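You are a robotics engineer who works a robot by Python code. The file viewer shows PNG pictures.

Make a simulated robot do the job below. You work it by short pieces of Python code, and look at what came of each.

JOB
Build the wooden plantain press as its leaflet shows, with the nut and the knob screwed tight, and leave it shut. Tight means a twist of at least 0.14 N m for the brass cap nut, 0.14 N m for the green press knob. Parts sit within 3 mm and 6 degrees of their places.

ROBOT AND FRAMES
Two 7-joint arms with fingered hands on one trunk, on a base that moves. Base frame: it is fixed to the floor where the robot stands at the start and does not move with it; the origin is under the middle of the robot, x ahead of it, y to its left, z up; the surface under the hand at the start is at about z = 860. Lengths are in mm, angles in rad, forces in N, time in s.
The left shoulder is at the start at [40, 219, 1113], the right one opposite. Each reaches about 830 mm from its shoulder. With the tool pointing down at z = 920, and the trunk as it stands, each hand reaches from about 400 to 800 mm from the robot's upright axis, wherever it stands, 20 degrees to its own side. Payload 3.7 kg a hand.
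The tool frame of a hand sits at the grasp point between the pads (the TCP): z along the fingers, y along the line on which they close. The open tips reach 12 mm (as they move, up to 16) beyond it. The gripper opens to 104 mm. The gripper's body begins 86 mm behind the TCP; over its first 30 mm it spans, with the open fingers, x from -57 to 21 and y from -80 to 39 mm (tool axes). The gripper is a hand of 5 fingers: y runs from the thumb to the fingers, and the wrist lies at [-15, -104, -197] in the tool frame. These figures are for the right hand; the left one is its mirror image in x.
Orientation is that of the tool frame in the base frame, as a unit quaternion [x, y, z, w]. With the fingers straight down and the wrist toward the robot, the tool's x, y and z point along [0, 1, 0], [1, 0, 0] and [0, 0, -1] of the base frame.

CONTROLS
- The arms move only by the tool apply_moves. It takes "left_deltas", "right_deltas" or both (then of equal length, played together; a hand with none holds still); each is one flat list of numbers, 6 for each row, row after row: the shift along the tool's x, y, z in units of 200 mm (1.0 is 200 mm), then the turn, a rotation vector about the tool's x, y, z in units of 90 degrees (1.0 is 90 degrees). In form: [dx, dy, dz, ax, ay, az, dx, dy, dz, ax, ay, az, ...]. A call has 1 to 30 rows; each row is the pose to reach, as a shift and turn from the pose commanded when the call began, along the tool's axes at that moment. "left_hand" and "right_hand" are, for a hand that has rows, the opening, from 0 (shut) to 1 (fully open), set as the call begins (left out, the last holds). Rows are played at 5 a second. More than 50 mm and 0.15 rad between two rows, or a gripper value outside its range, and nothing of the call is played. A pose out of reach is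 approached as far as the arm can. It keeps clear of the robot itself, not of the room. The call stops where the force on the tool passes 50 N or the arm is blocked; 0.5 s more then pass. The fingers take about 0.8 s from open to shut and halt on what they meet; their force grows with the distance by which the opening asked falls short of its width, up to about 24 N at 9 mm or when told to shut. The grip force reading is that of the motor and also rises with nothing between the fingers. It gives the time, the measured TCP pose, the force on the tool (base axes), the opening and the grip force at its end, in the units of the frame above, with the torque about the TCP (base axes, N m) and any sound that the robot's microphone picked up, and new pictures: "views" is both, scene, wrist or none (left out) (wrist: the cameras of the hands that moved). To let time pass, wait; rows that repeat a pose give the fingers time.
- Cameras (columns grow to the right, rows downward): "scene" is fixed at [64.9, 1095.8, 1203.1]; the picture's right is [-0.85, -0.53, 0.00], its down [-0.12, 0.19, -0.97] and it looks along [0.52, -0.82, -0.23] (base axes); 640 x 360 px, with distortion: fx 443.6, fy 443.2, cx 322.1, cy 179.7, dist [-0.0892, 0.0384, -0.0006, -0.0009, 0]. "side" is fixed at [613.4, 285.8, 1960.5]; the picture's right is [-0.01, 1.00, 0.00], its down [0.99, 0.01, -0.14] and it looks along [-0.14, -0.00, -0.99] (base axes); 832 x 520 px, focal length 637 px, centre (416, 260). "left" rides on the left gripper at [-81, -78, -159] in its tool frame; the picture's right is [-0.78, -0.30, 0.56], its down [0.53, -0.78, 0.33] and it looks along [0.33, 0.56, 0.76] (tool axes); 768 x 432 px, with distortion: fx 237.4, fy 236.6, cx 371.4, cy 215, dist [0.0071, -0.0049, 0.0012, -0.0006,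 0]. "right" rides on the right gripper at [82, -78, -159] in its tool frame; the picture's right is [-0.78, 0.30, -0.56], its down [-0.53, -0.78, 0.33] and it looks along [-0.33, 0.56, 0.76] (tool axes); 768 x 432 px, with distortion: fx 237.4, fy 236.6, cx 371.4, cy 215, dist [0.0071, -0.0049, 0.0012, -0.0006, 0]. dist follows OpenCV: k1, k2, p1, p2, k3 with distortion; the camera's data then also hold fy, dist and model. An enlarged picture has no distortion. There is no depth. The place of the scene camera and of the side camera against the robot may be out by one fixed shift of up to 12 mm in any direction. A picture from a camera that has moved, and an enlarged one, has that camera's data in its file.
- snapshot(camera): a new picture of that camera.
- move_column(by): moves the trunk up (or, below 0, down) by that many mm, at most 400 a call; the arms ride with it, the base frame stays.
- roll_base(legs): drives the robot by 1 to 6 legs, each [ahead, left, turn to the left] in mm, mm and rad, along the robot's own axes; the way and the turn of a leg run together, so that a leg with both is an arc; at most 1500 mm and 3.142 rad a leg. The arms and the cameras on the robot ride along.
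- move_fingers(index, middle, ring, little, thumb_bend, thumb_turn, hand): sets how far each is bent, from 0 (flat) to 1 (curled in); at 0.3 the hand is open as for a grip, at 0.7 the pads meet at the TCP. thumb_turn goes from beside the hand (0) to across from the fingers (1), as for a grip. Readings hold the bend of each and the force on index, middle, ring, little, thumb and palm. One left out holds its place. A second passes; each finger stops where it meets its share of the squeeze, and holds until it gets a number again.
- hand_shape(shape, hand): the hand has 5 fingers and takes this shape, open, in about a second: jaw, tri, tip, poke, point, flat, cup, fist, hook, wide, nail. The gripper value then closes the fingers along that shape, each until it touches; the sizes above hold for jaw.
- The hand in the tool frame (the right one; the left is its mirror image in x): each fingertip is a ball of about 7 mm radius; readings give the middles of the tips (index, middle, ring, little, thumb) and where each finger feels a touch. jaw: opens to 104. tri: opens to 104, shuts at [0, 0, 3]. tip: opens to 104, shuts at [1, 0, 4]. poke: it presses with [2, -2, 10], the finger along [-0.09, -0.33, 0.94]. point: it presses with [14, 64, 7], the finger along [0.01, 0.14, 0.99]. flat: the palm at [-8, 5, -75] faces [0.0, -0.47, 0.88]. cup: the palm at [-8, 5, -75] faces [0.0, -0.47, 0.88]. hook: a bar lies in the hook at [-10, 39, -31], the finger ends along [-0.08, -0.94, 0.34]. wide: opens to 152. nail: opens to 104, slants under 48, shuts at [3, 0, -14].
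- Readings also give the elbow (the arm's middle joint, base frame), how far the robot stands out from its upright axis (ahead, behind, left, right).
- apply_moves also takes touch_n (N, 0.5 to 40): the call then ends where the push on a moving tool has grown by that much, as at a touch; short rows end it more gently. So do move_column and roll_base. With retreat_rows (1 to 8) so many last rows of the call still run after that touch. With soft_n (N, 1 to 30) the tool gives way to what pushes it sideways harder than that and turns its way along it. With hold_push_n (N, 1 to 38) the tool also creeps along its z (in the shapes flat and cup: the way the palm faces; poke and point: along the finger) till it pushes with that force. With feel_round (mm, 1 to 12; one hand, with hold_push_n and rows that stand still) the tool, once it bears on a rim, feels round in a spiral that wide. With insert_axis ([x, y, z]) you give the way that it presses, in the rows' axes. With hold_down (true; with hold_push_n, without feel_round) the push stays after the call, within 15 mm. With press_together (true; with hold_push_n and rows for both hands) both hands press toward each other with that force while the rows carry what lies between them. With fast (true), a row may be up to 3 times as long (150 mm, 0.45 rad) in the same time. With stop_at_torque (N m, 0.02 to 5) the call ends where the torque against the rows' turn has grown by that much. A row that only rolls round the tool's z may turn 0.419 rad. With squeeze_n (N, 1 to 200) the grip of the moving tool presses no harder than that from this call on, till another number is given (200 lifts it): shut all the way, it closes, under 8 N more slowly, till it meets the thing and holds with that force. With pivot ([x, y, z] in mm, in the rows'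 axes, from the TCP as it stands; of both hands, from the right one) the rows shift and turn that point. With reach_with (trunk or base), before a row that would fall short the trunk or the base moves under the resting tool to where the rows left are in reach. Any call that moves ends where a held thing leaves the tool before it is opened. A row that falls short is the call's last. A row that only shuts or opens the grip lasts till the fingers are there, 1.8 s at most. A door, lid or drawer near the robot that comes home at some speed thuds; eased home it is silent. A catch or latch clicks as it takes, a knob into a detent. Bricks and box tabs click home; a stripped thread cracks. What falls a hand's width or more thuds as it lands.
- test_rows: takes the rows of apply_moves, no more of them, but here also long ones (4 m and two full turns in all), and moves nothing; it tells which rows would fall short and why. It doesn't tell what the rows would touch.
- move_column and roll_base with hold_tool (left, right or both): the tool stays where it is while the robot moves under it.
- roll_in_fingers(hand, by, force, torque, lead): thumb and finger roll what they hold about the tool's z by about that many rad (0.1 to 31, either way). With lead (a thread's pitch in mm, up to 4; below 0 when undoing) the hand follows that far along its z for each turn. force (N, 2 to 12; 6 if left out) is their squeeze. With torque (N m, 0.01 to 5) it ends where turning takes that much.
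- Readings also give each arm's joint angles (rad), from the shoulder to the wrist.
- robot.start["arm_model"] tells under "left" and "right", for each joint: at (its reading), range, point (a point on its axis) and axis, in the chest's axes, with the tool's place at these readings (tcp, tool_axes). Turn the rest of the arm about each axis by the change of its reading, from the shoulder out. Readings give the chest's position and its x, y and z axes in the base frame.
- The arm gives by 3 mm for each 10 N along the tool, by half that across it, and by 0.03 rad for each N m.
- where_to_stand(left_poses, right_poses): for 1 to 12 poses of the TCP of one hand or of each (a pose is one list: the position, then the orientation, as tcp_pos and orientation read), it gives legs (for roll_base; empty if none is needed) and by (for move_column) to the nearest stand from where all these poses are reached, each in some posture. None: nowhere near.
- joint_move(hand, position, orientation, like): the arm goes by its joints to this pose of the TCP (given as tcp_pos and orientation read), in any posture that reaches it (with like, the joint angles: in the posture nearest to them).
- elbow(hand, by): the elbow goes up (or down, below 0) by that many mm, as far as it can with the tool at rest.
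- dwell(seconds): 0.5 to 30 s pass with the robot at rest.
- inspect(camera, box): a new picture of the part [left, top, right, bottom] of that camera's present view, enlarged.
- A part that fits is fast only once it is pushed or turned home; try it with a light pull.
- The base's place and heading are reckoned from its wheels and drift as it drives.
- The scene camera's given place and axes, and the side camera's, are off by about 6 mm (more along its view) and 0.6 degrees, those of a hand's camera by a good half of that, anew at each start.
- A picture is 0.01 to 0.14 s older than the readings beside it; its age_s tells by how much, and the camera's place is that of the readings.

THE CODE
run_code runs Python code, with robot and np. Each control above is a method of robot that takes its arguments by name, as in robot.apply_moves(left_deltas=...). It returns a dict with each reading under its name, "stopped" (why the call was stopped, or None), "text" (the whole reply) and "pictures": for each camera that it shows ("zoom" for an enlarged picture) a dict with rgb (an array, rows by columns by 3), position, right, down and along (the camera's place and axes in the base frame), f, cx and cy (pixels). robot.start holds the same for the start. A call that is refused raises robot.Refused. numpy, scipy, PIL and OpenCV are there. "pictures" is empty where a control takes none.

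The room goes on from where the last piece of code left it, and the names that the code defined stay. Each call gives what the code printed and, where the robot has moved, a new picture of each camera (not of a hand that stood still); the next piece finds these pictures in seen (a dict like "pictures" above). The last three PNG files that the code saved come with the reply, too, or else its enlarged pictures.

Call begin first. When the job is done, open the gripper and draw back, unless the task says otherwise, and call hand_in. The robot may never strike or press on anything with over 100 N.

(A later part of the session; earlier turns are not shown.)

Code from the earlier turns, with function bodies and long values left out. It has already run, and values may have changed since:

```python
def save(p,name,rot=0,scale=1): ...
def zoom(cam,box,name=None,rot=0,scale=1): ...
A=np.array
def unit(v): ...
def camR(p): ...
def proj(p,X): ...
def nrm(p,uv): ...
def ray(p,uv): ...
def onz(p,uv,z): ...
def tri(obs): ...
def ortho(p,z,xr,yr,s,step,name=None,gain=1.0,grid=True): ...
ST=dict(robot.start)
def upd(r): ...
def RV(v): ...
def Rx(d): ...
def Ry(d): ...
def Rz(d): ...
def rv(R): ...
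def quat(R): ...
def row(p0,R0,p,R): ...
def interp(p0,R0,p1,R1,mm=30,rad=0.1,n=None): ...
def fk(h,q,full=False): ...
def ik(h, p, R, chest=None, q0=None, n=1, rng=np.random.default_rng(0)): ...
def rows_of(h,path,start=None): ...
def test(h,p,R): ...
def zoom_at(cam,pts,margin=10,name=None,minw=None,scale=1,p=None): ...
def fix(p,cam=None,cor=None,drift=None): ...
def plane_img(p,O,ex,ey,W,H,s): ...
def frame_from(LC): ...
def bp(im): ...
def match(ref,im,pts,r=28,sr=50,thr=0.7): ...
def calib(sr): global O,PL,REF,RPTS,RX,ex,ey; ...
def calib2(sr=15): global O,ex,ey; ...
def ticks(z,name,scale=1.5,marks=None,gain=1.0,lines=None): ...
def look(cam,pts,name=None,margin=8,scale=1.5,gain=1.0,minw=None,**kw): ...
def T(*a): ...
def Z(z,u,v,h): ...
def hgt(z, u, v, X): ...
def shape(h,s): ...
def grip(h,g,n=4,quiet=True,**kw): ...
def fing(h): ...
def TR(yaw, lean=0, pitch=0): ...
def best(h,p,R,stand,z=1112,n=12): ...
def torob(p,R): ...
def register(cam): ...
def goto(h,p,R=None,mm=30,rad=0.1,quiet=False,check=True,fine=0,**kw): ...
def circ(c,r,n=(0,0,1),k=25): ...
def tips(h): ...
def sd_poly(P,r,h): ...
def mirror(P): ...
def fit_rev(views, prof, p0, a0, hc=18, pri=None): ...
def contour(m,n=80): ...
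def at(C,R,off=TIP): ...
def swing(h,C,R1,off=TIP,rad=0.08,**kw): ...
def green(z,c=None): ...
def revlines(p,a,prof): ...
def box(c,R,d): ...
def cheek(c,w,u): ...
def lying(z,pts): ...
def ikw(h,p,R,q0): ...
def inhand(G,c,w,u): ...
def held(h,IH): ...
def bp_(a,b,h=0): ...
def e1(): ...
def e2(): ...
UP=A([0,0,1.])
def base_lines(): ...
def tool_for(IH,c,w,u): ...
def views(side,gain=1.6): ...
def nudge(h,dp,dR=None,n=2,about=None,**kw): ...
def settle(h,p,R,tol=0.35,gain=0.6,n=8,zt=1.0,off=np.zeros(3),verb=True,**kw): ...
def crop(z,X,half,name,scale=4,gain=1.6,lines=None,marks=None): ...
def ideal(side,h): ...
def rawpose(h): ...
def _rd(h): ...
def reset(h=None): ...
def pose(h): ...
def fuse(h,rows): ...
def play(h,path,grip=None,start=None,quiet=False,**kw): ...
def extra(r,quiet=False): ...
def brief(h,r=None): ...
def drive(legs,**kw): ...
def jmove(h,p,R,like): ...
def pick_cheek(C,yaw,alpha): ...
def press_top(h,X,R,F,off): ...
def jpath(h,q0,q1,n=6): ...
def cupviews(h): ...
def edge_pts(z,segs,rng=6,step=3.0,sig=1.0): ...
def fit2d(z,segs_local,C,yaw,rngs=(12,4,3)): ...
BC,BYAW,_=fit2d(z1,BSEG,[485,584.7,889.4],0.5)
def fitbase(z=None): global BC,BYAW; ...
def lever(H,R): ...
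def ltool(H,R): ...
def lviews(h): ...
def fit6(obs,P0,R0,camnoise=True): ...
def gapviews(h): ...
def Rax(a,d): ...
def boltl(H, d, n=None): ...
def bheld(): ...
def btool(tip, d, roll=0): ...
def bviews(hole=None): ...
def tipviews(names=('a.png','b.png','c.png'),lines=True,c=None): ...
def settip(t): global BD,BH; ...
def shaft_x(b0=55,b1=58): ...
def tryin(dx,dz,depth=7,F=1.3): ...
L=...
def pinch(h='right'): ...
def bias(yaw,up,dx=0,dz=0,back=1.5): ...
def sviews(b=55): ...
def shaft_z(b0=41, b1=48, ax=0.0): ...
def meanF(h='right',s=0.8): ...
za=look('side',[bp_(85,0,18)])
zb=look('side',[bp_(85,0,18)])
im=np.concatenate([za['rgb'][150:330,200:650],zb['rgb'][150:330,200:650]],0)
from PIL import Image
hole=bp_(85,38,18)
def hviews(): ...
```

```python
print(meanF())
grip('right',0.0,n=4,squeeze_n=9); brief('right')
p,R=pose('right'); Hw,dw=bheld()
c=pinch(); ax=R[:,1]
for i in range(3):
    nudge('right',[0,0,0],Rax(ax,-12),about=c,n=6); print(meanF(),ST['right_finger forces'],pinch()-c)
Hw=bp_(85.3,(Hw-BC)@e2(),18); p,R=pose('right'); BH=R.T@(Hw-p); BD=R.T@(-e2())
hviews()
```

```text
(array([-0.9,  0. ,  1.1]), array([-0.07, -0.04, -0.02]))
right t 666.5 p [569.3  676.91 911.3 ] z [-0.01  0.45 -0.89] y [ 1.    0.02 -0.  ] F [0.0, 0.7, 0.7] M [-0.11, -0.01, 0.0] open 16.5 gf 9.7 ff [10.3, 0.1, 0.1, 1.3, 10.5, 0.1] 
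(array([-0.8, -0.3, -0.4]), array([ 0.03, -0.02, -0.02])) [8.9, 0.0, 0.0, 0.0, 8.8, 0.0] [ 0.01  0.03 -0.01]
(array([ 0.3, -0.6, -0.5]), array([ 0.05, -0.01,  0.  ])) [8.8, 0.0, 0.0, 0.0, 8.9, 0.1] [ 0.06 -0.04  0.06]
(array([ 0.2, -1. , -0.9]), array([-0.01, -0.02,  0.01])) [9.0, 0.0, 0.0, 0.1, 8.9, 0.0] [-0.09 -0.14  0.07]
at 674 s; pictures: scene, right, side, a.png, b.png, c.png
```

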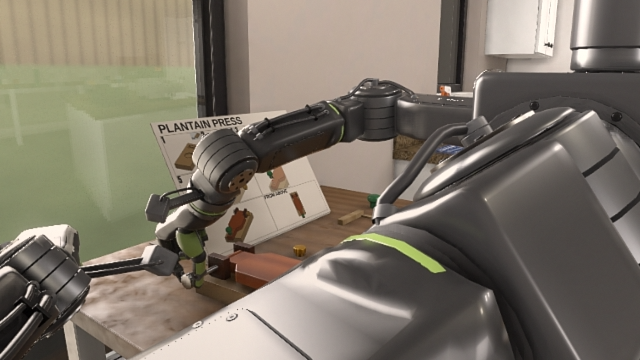

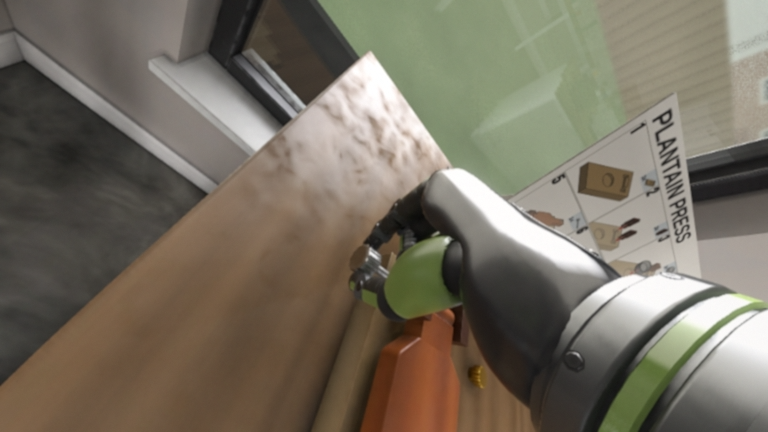

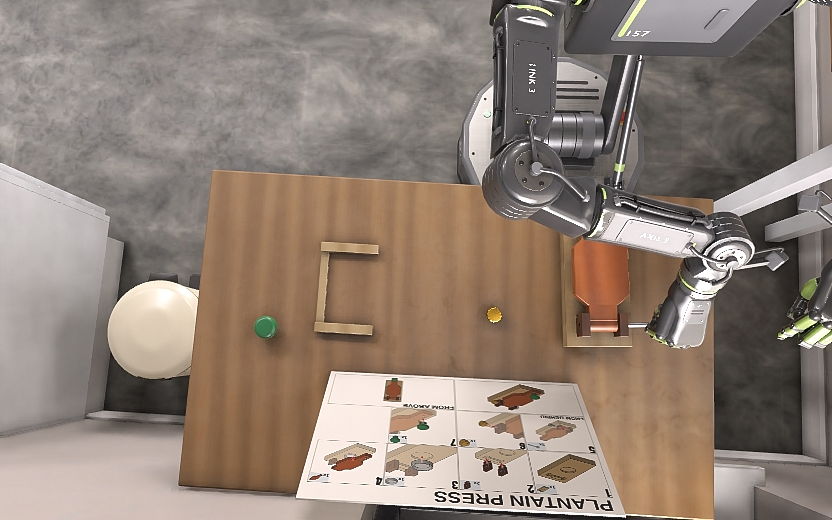

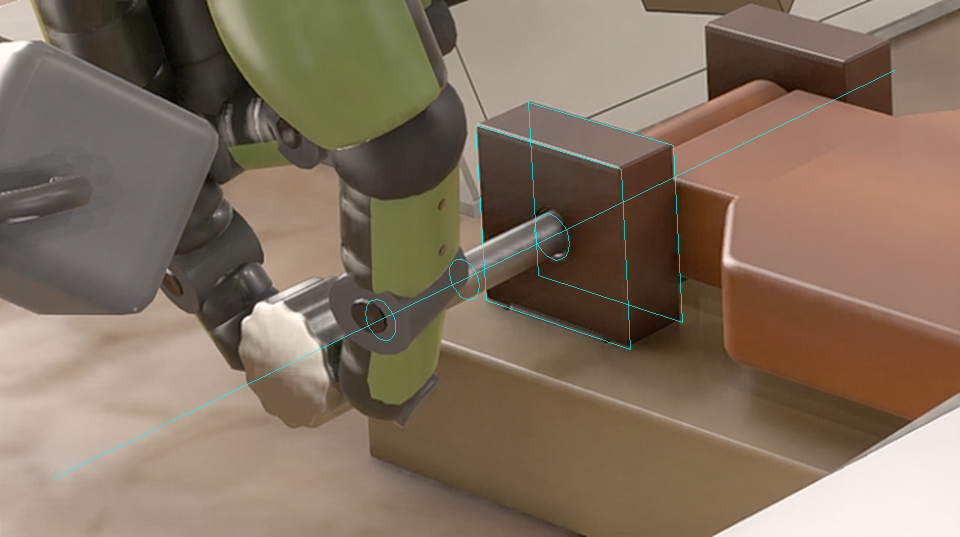

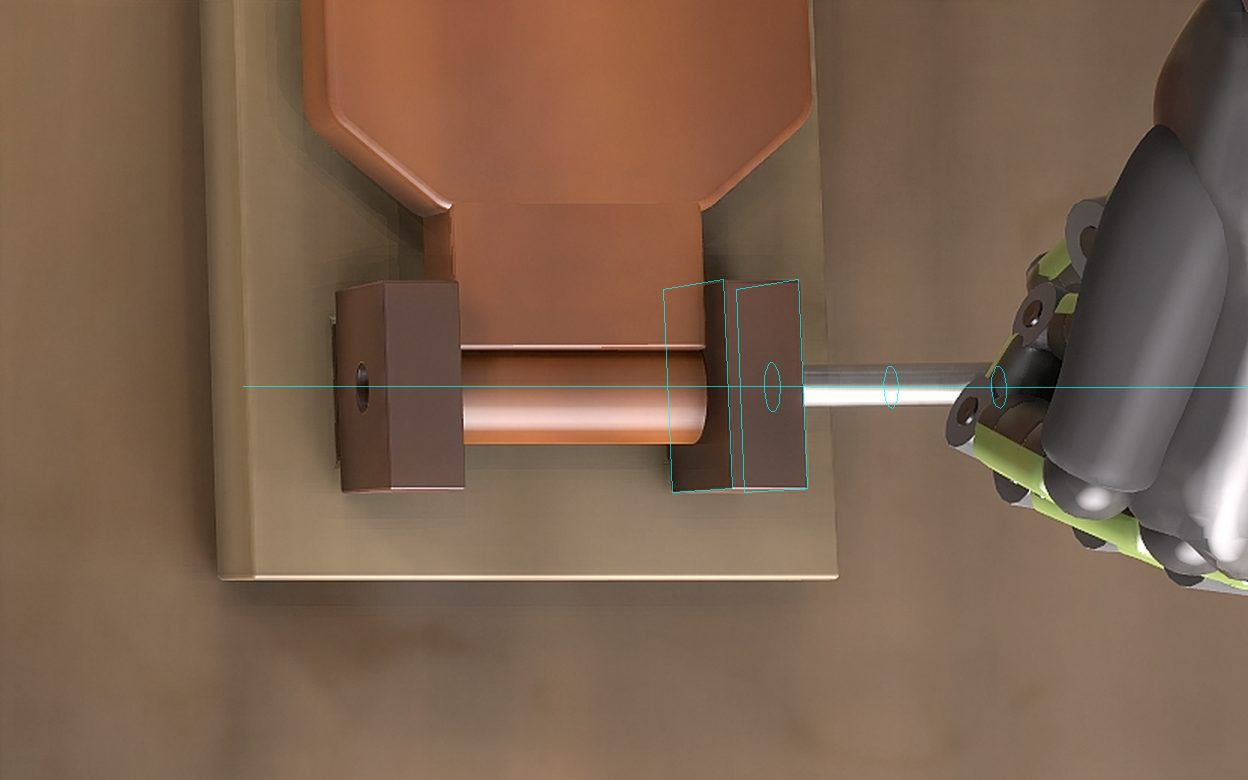

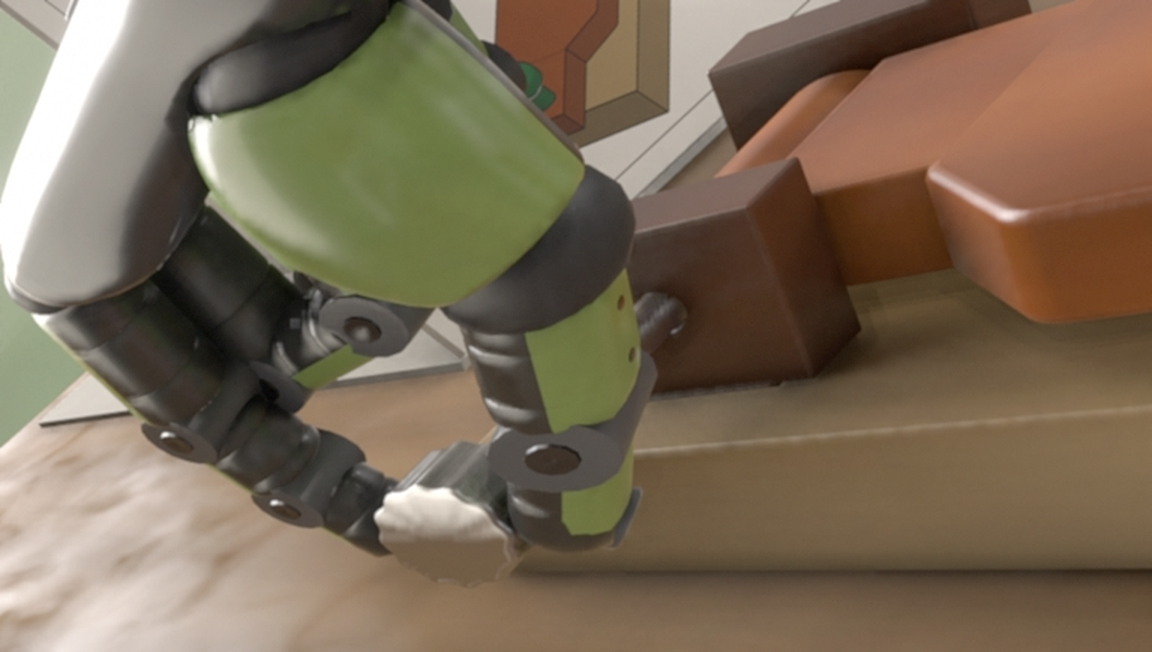

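```python
nudge('right',0.6*e1(),Rx(1.0),about=pinch(),n=2)
for i in range(6):
    r=tryin(0,0,depth=8,F=1.6)
    if r['stopped']: break
print(meanF()); hviews()
```

```text
tip a,b,h 86.4 -6.3 16.3 F [-0.2, -0.1, -1.2] FREE
tip a,b,h 86.2 -14.5 16.0 F [-0.9, 0.3, -0.6] FREE
tip a,b,h 85.9 -22.4 16.0 F [0.3, -0.2, -0.3] FREE
tip a,b,h 85.9 -29.9 16.0 F [0.1, 0.5, -0.7] FREE
right t 692.2 p [569.53 644.23 909.7 ] z [ 0.01 -0.15 -0.99] y [1.   0.02 0.  ] F [0.0, 0.5, -0.1] M [0.0, -0.01, -0.06] open 16.5 gf 9.2 ff [9.5, 0.0, 0.0, 0.1, 9.4, 0.1] STOP stopped in row 7 (right hand): the force on the tool changed by as much as was asked; the 
   >> right_touch: [[0.8, 10.4, 3.7], -, -, -, [-0.2, -11.3, 3.2]]
tip a,b,h 85.5 -32.6 14.6 F [0.0, 0.5, -0.1] stopped
(array([-0.7,  0.6,  0.4]), array([ 0.  , -0.01, -0.04]))
at 693 s; pictures: scene, right, side, a.png, b.png, c.png
```

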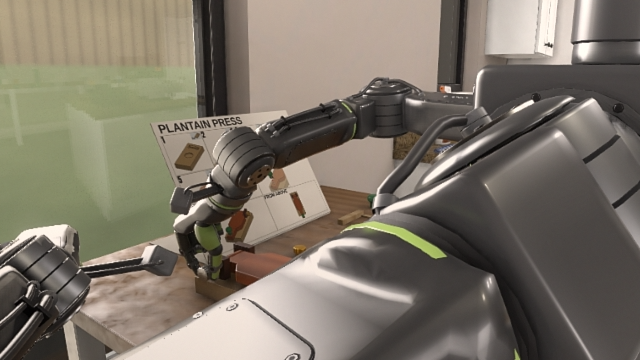

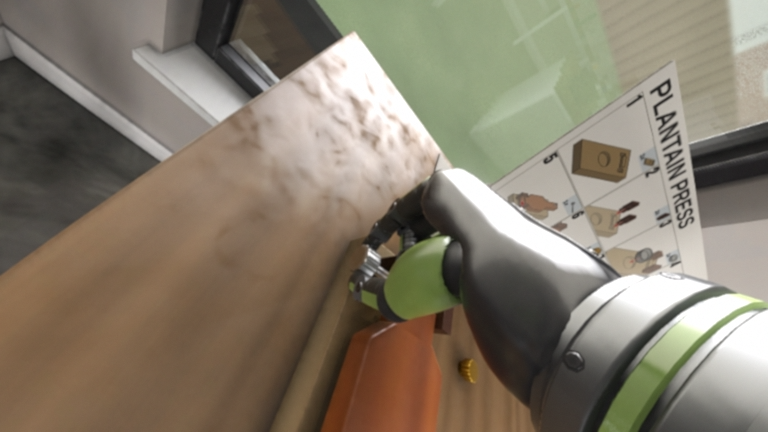

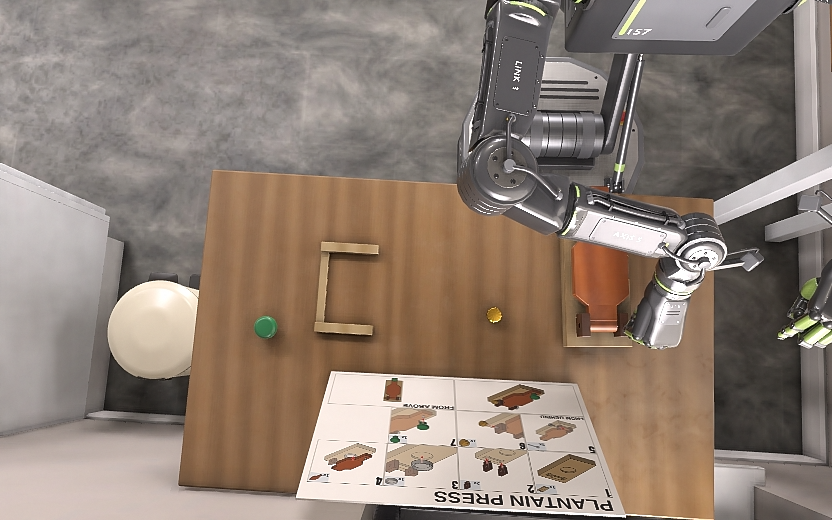

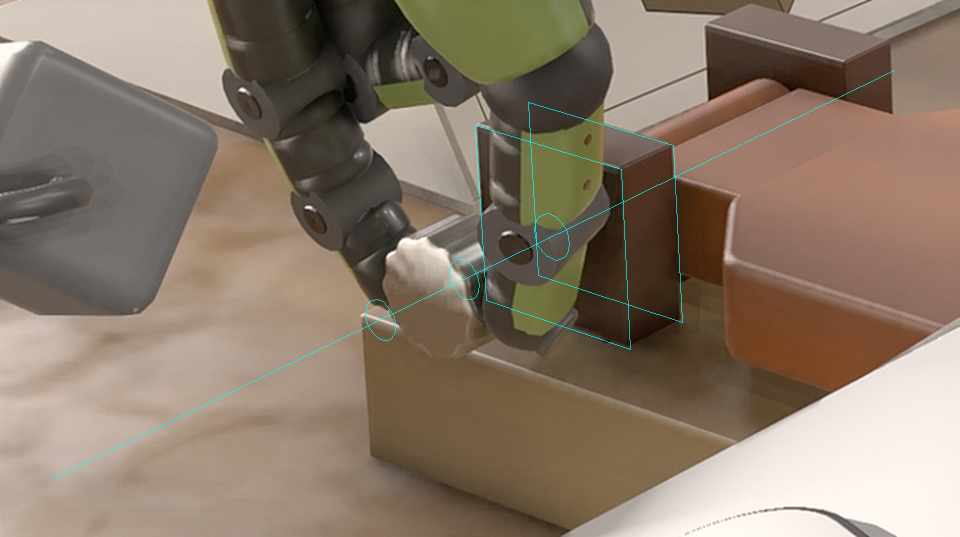

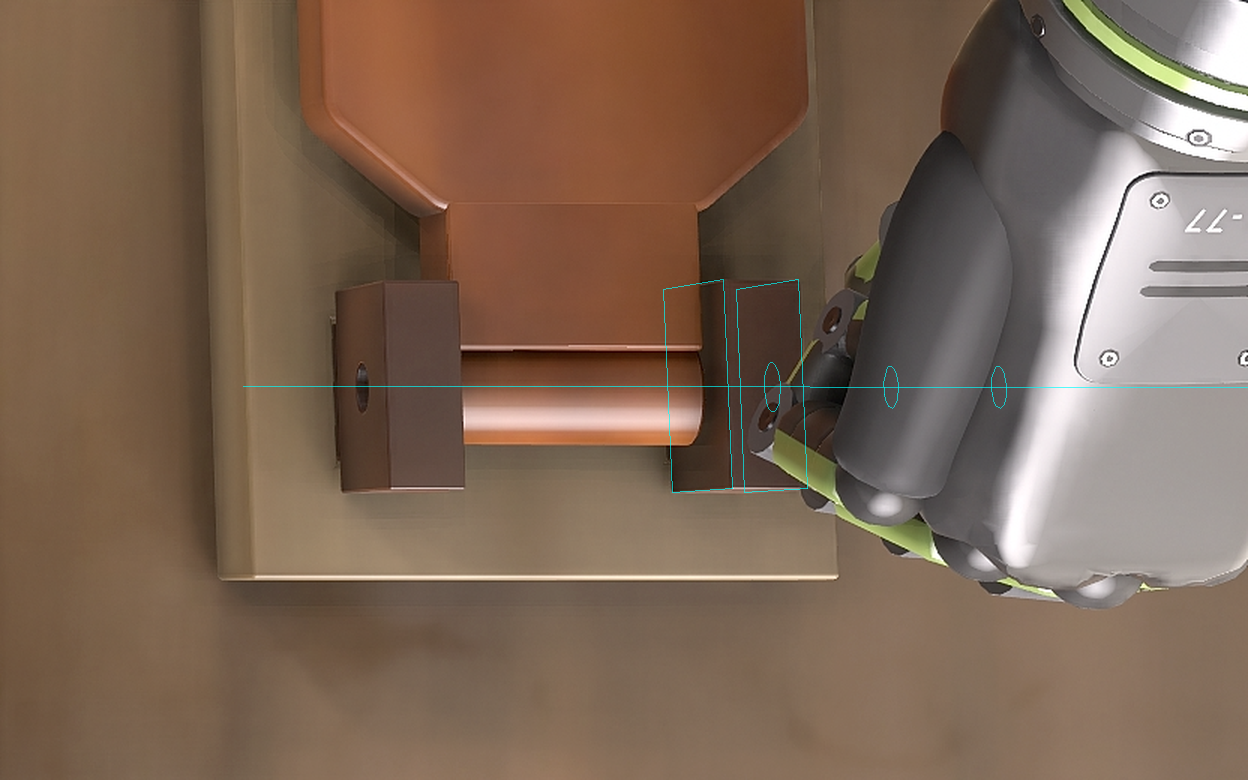

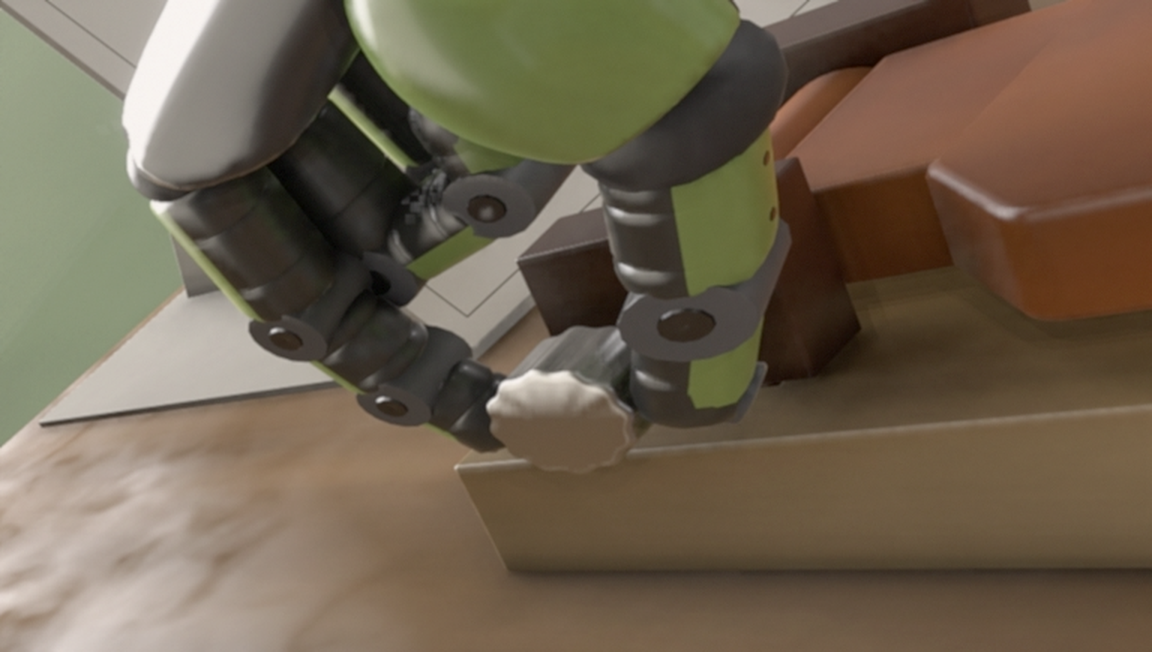

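```python
nudge('right',0.8*e2(),n=2)
nudge('right',[0,0,0],Rz(-1.8),about=pinch(),n=3); print(meanF())
r=tryin(0,0,depth=5,F=1.6)
def dither(rad,pre=0.4,n=14):
    p,R=pose('right'); path=[]
    for i in range(n+1):
        a=2*np.pi*i/n*1.25; rr=rad*min(1,(i+1)/3)
        path.append((p-pre*e2()+rr*(np.cos(a)*e1()+np.sin(a)*UP),R))
    path+= [(p-pre*e2(),R)]*3
    r=play('right',path,quiet=True); print('dither',rad,ST['right_contact_force'])
for rad in (0.7,1.1):
    if not r['stopped']: break
    dither(rad); r=tryin(0,0,depth=4,F=1.4)
hviews()
```

```text
(array([ 1.8,  1. , -0.5]), array([ 0.05, -0.03,  0.05]))
tip a,b,h 83.1 -36.6 16.0 F [0.4, 2.1, 0.3] FREE
at 698 s; pictures: scene, right, side, a.png, b.png, c.png
```

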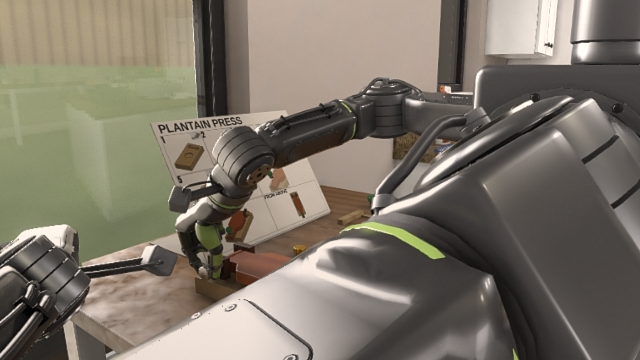

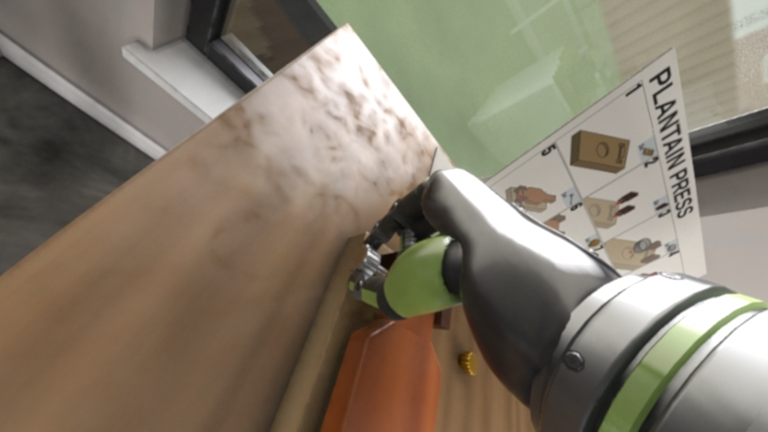

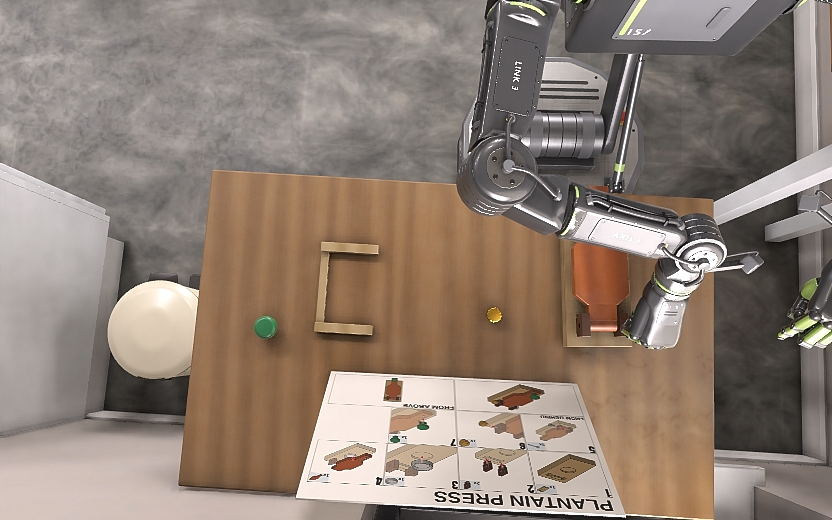

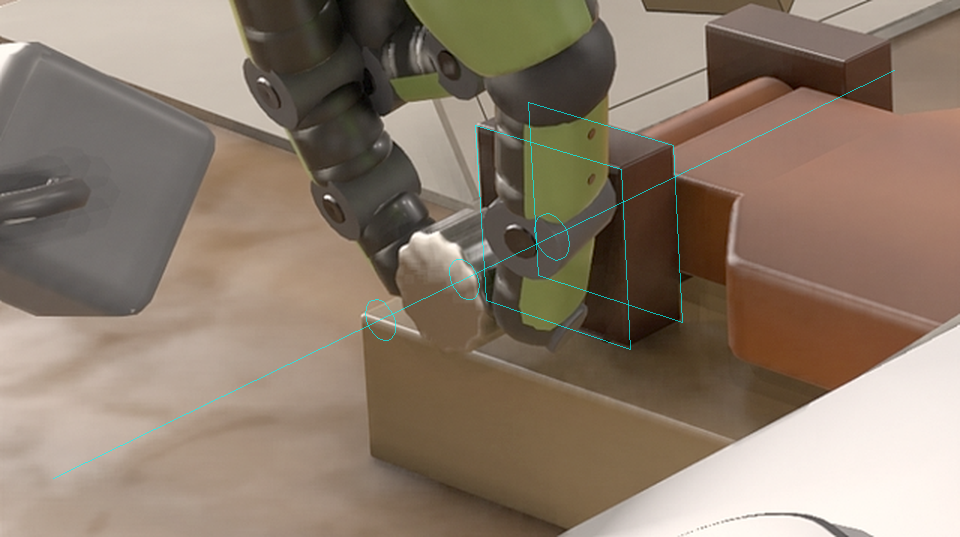

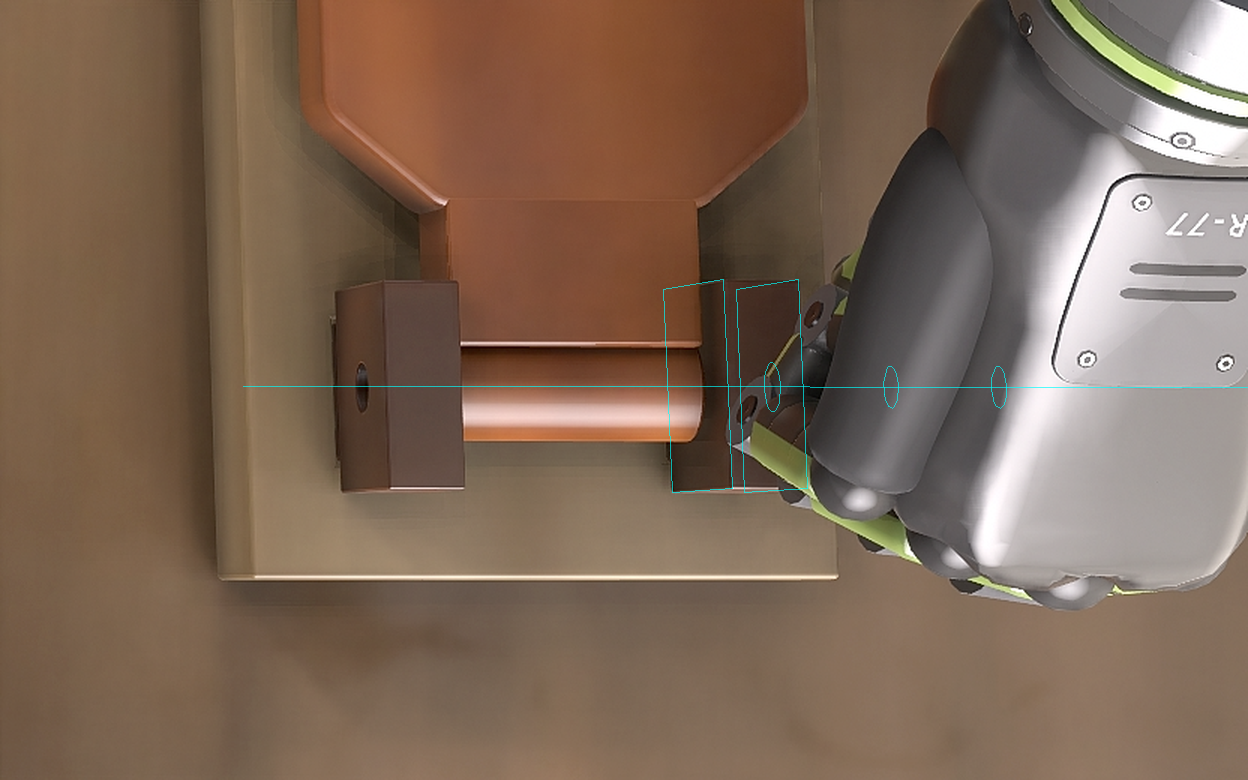

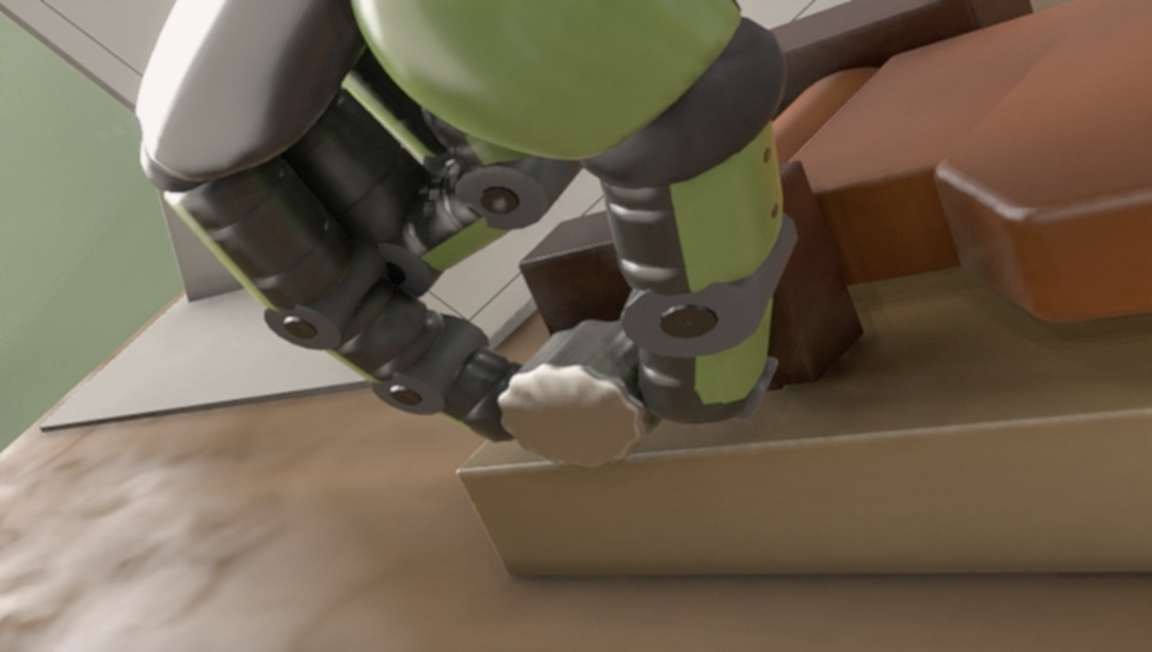

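```python
print(meanF())
nudge('right',[0,0,0],Rz(0.8),about=pinch(),n=3); print(meanF())
r=tryin(0,0,depth=5,F=1.6); print(meanF())
if not r['stopped']: r=tryin(0,0,depth=5,F=1.6); print(meanF())
hviews()
```

```text
(array([0.4, 2.1, 0.9]), array([ 0.04, -0.03,  0.  ]))
(array([ 1.5,  2.8, -0.2]), array([0.05, 0.03, 0.04]))
tip a,b,h 84.4 -41.2 16.0 F [0.3, 0.5, 0.8] FREE
(array([-0.3, -0.1,  0.5]), array([-0.02,  0.01, -0.01]))
tip a,b,h 84.2 -46.4 15.9 F [0.5, 1.0, 0.1] FREE
(array([1.5, 1.1, 0.1]), array([ 0.02,  0.01, -0.02]))
at 708 s; pictures: scene, right, side, a.png, b.png, c.png
```

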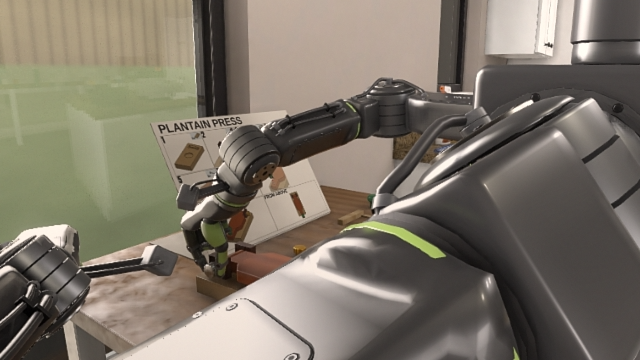

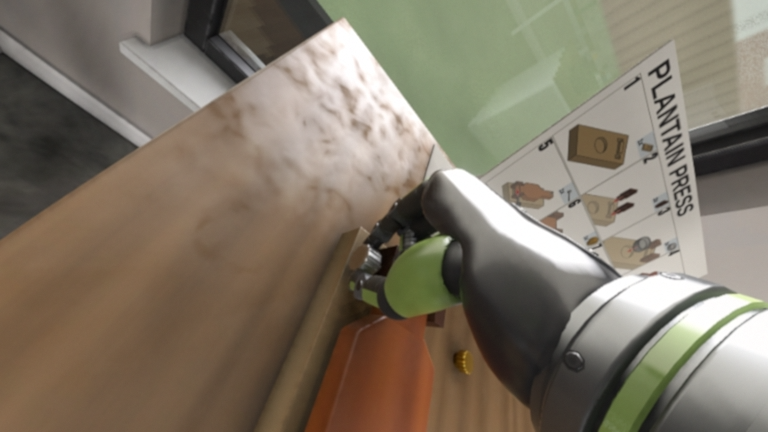

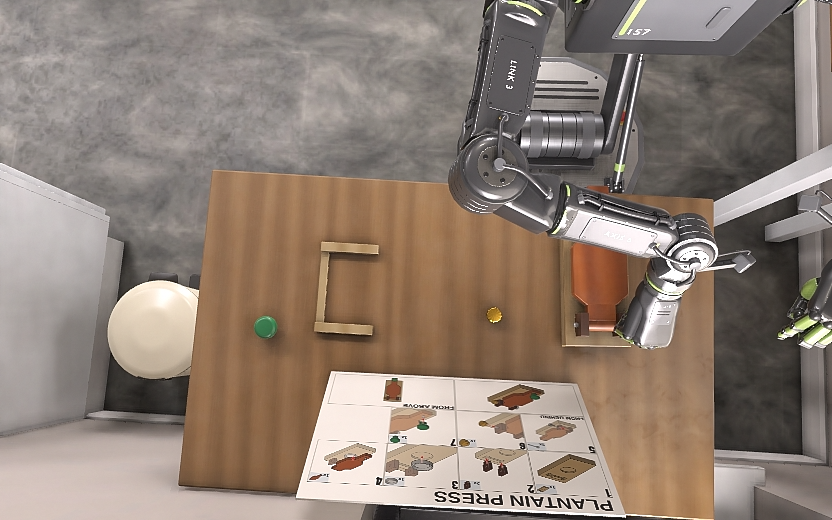

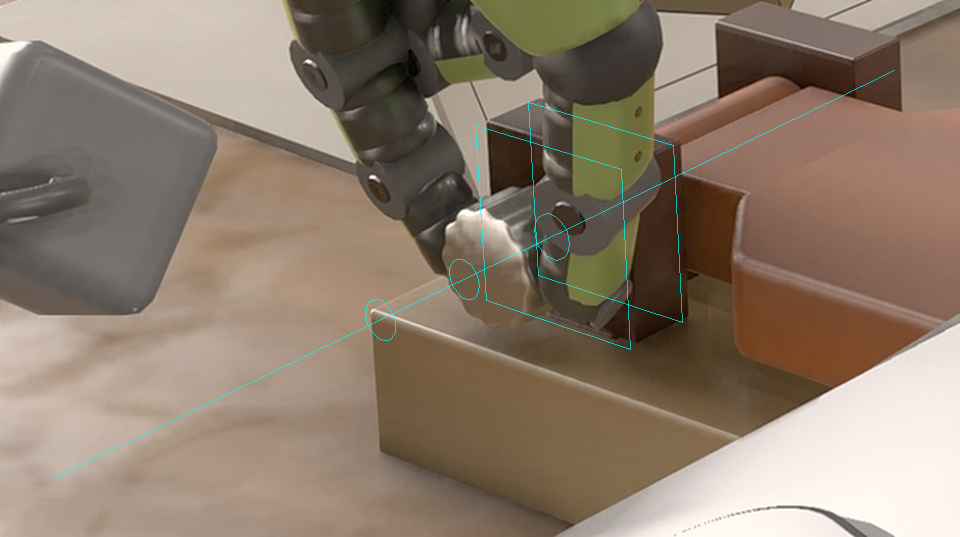

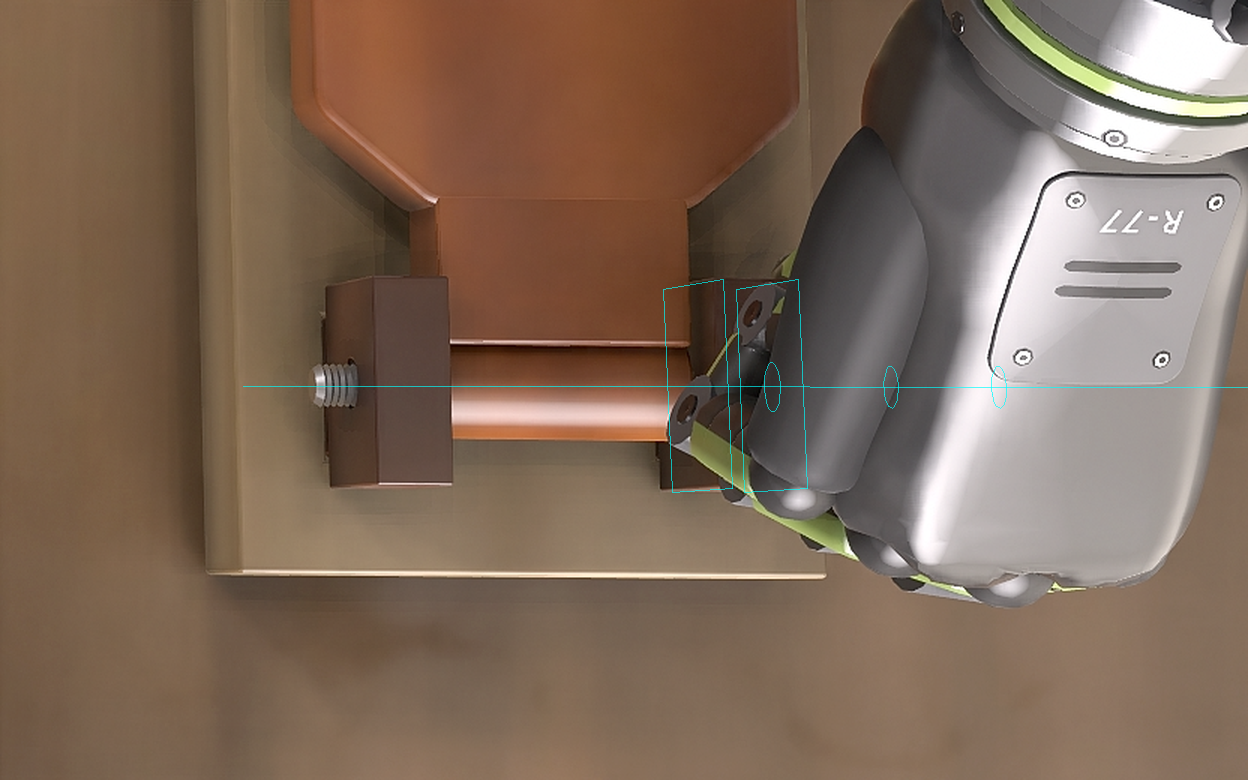

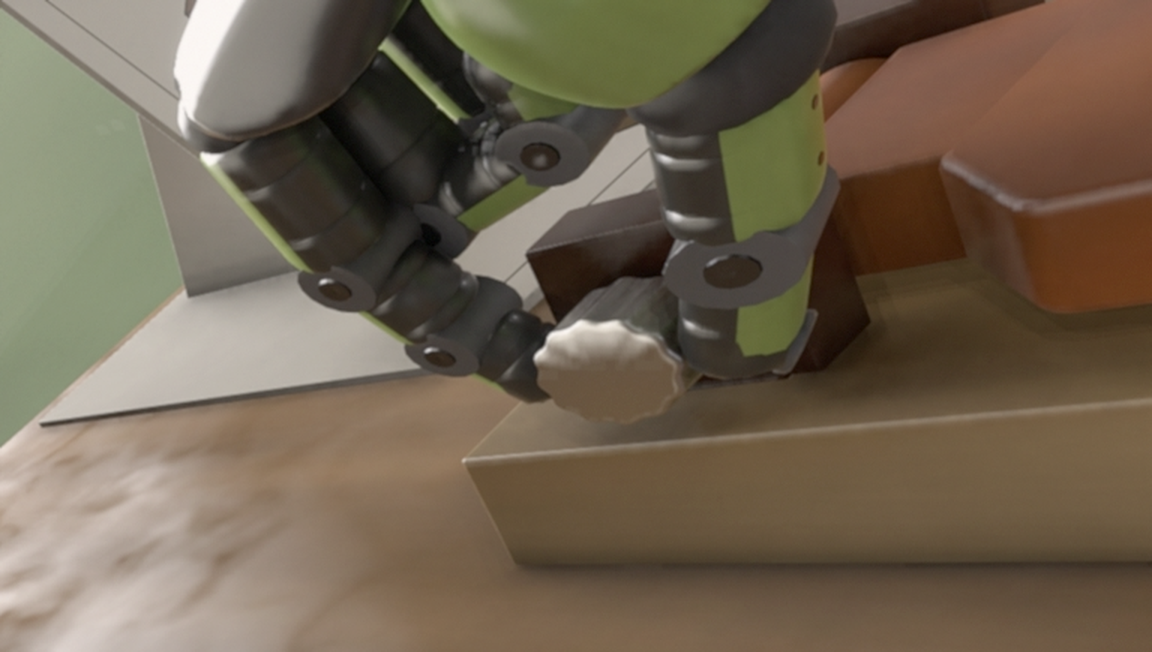

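```python
nudge('right',-0.3*e1()+[0,0,0],n=1); print(meanF())
r=tryin(0,0,depth=4,F=1.4); print(meanF())
grip('right',0.42,n=4); brief('right')
nudge('right',6*e2()+[0,0,2],n=3,touch_n=3)
nudge('right',10*e2()+[0,0,60],n=6,touch_n=4)
goto('right',[520,520,1040],TR(0,0))
fitbase(); print(BC)
def pl(): return [A([bp_(85,-70,18),bp_(85,70,18)])]+ideal(1,0)[:2]+ideal(-1,0)[:2]+boltl(bp_(85,51,18),-e2())
zs=crop(look('side',[bp_(85,0,18)]),bp_(85,0,18),170,'a.png',2.5,gain=1.3,lines=pl())
zc=look('scene',[bp_(85,30,18)],'b.png',gain=1.4,lines=pl())
```

```text
(array([ 0.8, -0.6,  0.7]), array([0.03, 0.02, 0.05]))
tip a,b,h 83.6 -50.6 15.7 F [0.5, 0.9, -0.6] FREE
(array([-0.1,  0.4,  0.7]), array([0.02, 0.03, 0.02]))
right t 713.8 p [569.82 626.19 910.99] z [-0.   -0.15 -0.99] y [ 1.   -0.01 -0.  ] F [0.8, 0.0, -0.3] M [-0.05, 0.04, 0.02] open 43.2 gf 0.1 ff [0.1, 0.0, 0.1, 0.1, 0.0, 0.1] 
right t 719.3 p [ 520.55  520.25 1040.23] z [ 0.  0. -1.] y [1. 0. 0.] F [-0.1, -0.2, -0.5] M [0.0, -0.01, 0.0] open 43.2 gf 0.0 ff [0.1, 0.0, 0.1, 0.0, 0.0, 0.0] 
   err [0.55 0.25 0.23] 0.07 q [1.819, 0.74, -1.552, 2.019, 1.197, -1.459, 1.279] elbow [303.1, 223.9, 1207.3]
base [484.67 581.63 889.4 ] -0.43 0.46
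[484.67 581.63 889.4 ]
at 719 s; pictures: scene, right, side, a.png, b.png
```

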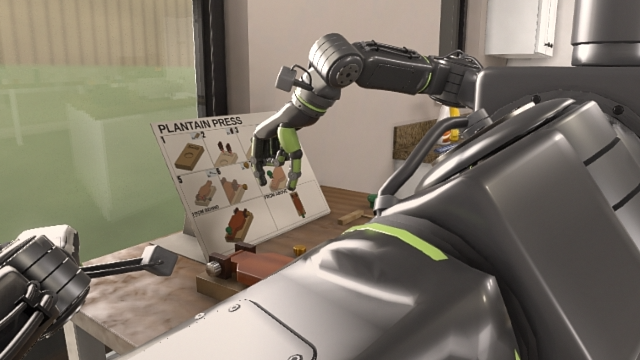

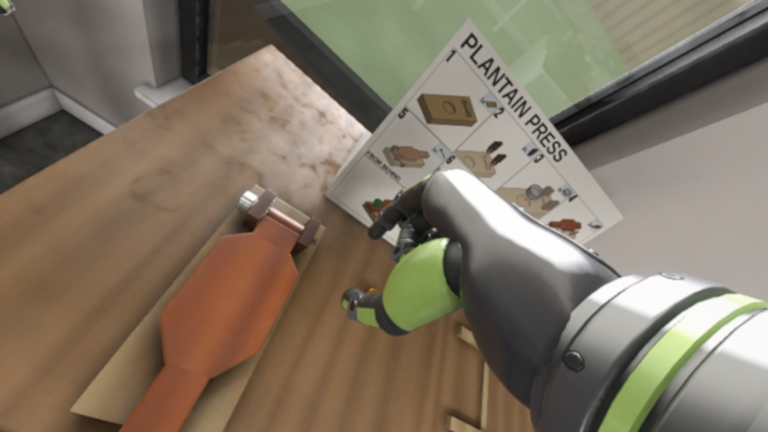

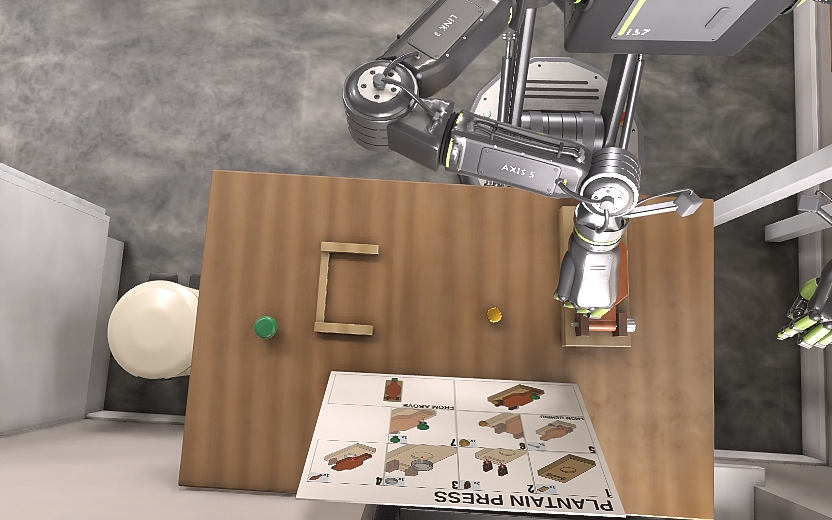

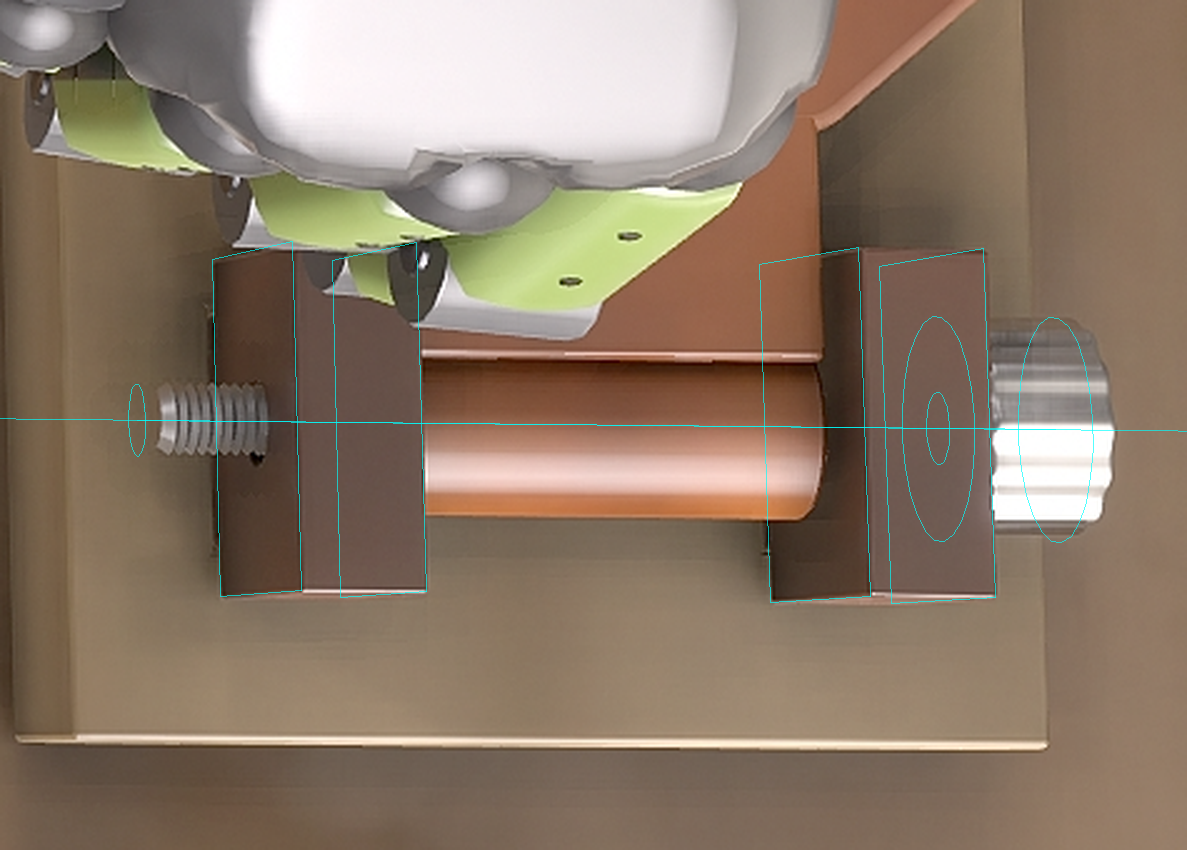

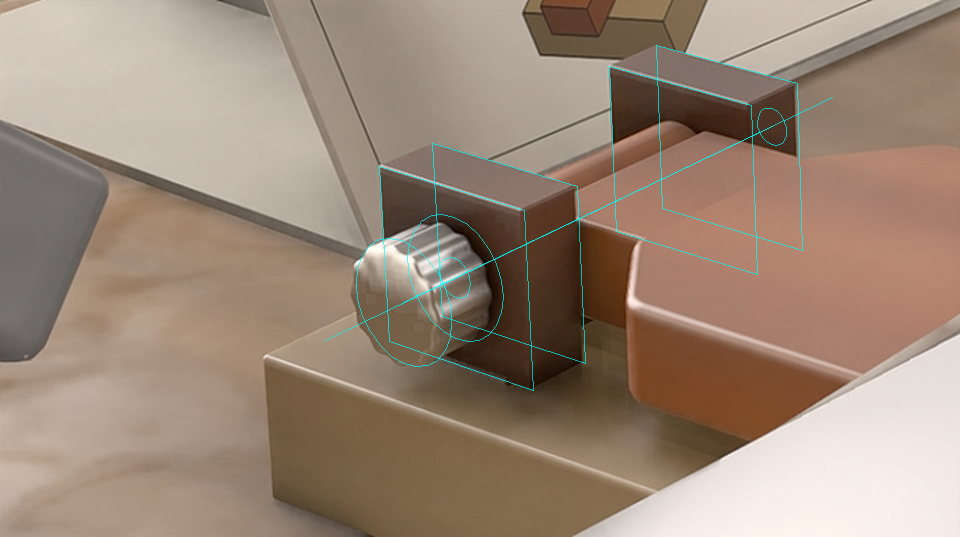

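```python
goto('right',[500,430,1040],TR(0,0),quiet=True)
RL=TR(BYAW,50); CH=bp_(85,49.6,18)
goto('left',[575,780,1000],TR(-12,25,15))
shape('left','tip'); grip('left',0.42)
goto('left',at(CH,RL)-60*RL[:,2],RL)
goto('left',at(CH,RL)-20*RL[:,2],RL,mm=10,touch_n=3)
print(ST['left_fingertips'])
def tipl(h): return [circ(t,7.2,UP) for t in tips(h)[[0,4]]]+[tips(h)[[0,4]]]
zs=look('side',[bp_(85,50,18)],'a.png',gain=1.3,lines=pl()+tipl('left'))
zl=look('left',[bp_(85,20,18),bp_(55,60,18),bp_(115,60,18)],'b.png',gain=1.3,lines=pl()+tipl('left'))
zr=look('right',[bp_(85,-20,18),bp_(55,80,18),bp_(115,80,48)],'c.png',gain=1.3,lines=pl()+tipl('left'))
```

```text
left t 722.4 p [575.08 779.65 999.97] z [ 0.17 -0.45 -0.87] y [ 0.97 -0.09  0.23] F [-0.1, 0.4, -0.5] M [-0.06, 0.01, 0.04] open 0.0 gf 0.0 ff [0.0, 0.0, 0.0, 0.0, 0.0, 0.1] 
   err [ 0.08 -0.35 -0.03] 0.05 q [1.18, 0.976, -1.11, 2.012, 0.944, -0.909, 1.117] elbow [268.8, 1112.2, 1082.4]
left t 726.9 p [570.51 679.07 947.93] z [-0.01 -0.77 -0.64] y [ 1.   -0.01  0.  ] F [-1.0, -0.1, 1.0] M [-0.02, 0.0, 0.0] open 43.5 gf 0.0 ff [0.0, 0.0, 0.0, 0.1, 0.0, 0.0] 
   err [ 0.11 -0.02 -0.16] 0.02 q [0.995, 0.763, -1.098, 1.876, 0.932, -0.728, 1.405] elbow [292.0, 1061.5, 1020.6]
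left t 729.4 p [570.1  648.24 922.38] z [-0.01 -0.77 -0.64] y [ 1.   -0.01  0.  ] F [0.1, -0.6, 0.0] M [-0.02, 0.0, -0.01] open 43.5 gf 0.0 ff [0.0, 0.0, 0.1, 0.0, 0.0, 0.0] 
   err [-0.06 -0.2   0.01] 0.04 q [0.946, 0.667, -1.112, 1.833, 0.808, -0.73, 1.454] elbow [301.4, 1042.0, 1001.3]
[[0.6, 28.2, 3.9], [8.7, -3.7, -47.3], [25.3, -7.0, -54.8], [37.3, -8.0, -62.6], [0.0, -30.2, 3.3]]
at 729 s; pictures: scene, right, left, side, a.png, b.png, c.png
```

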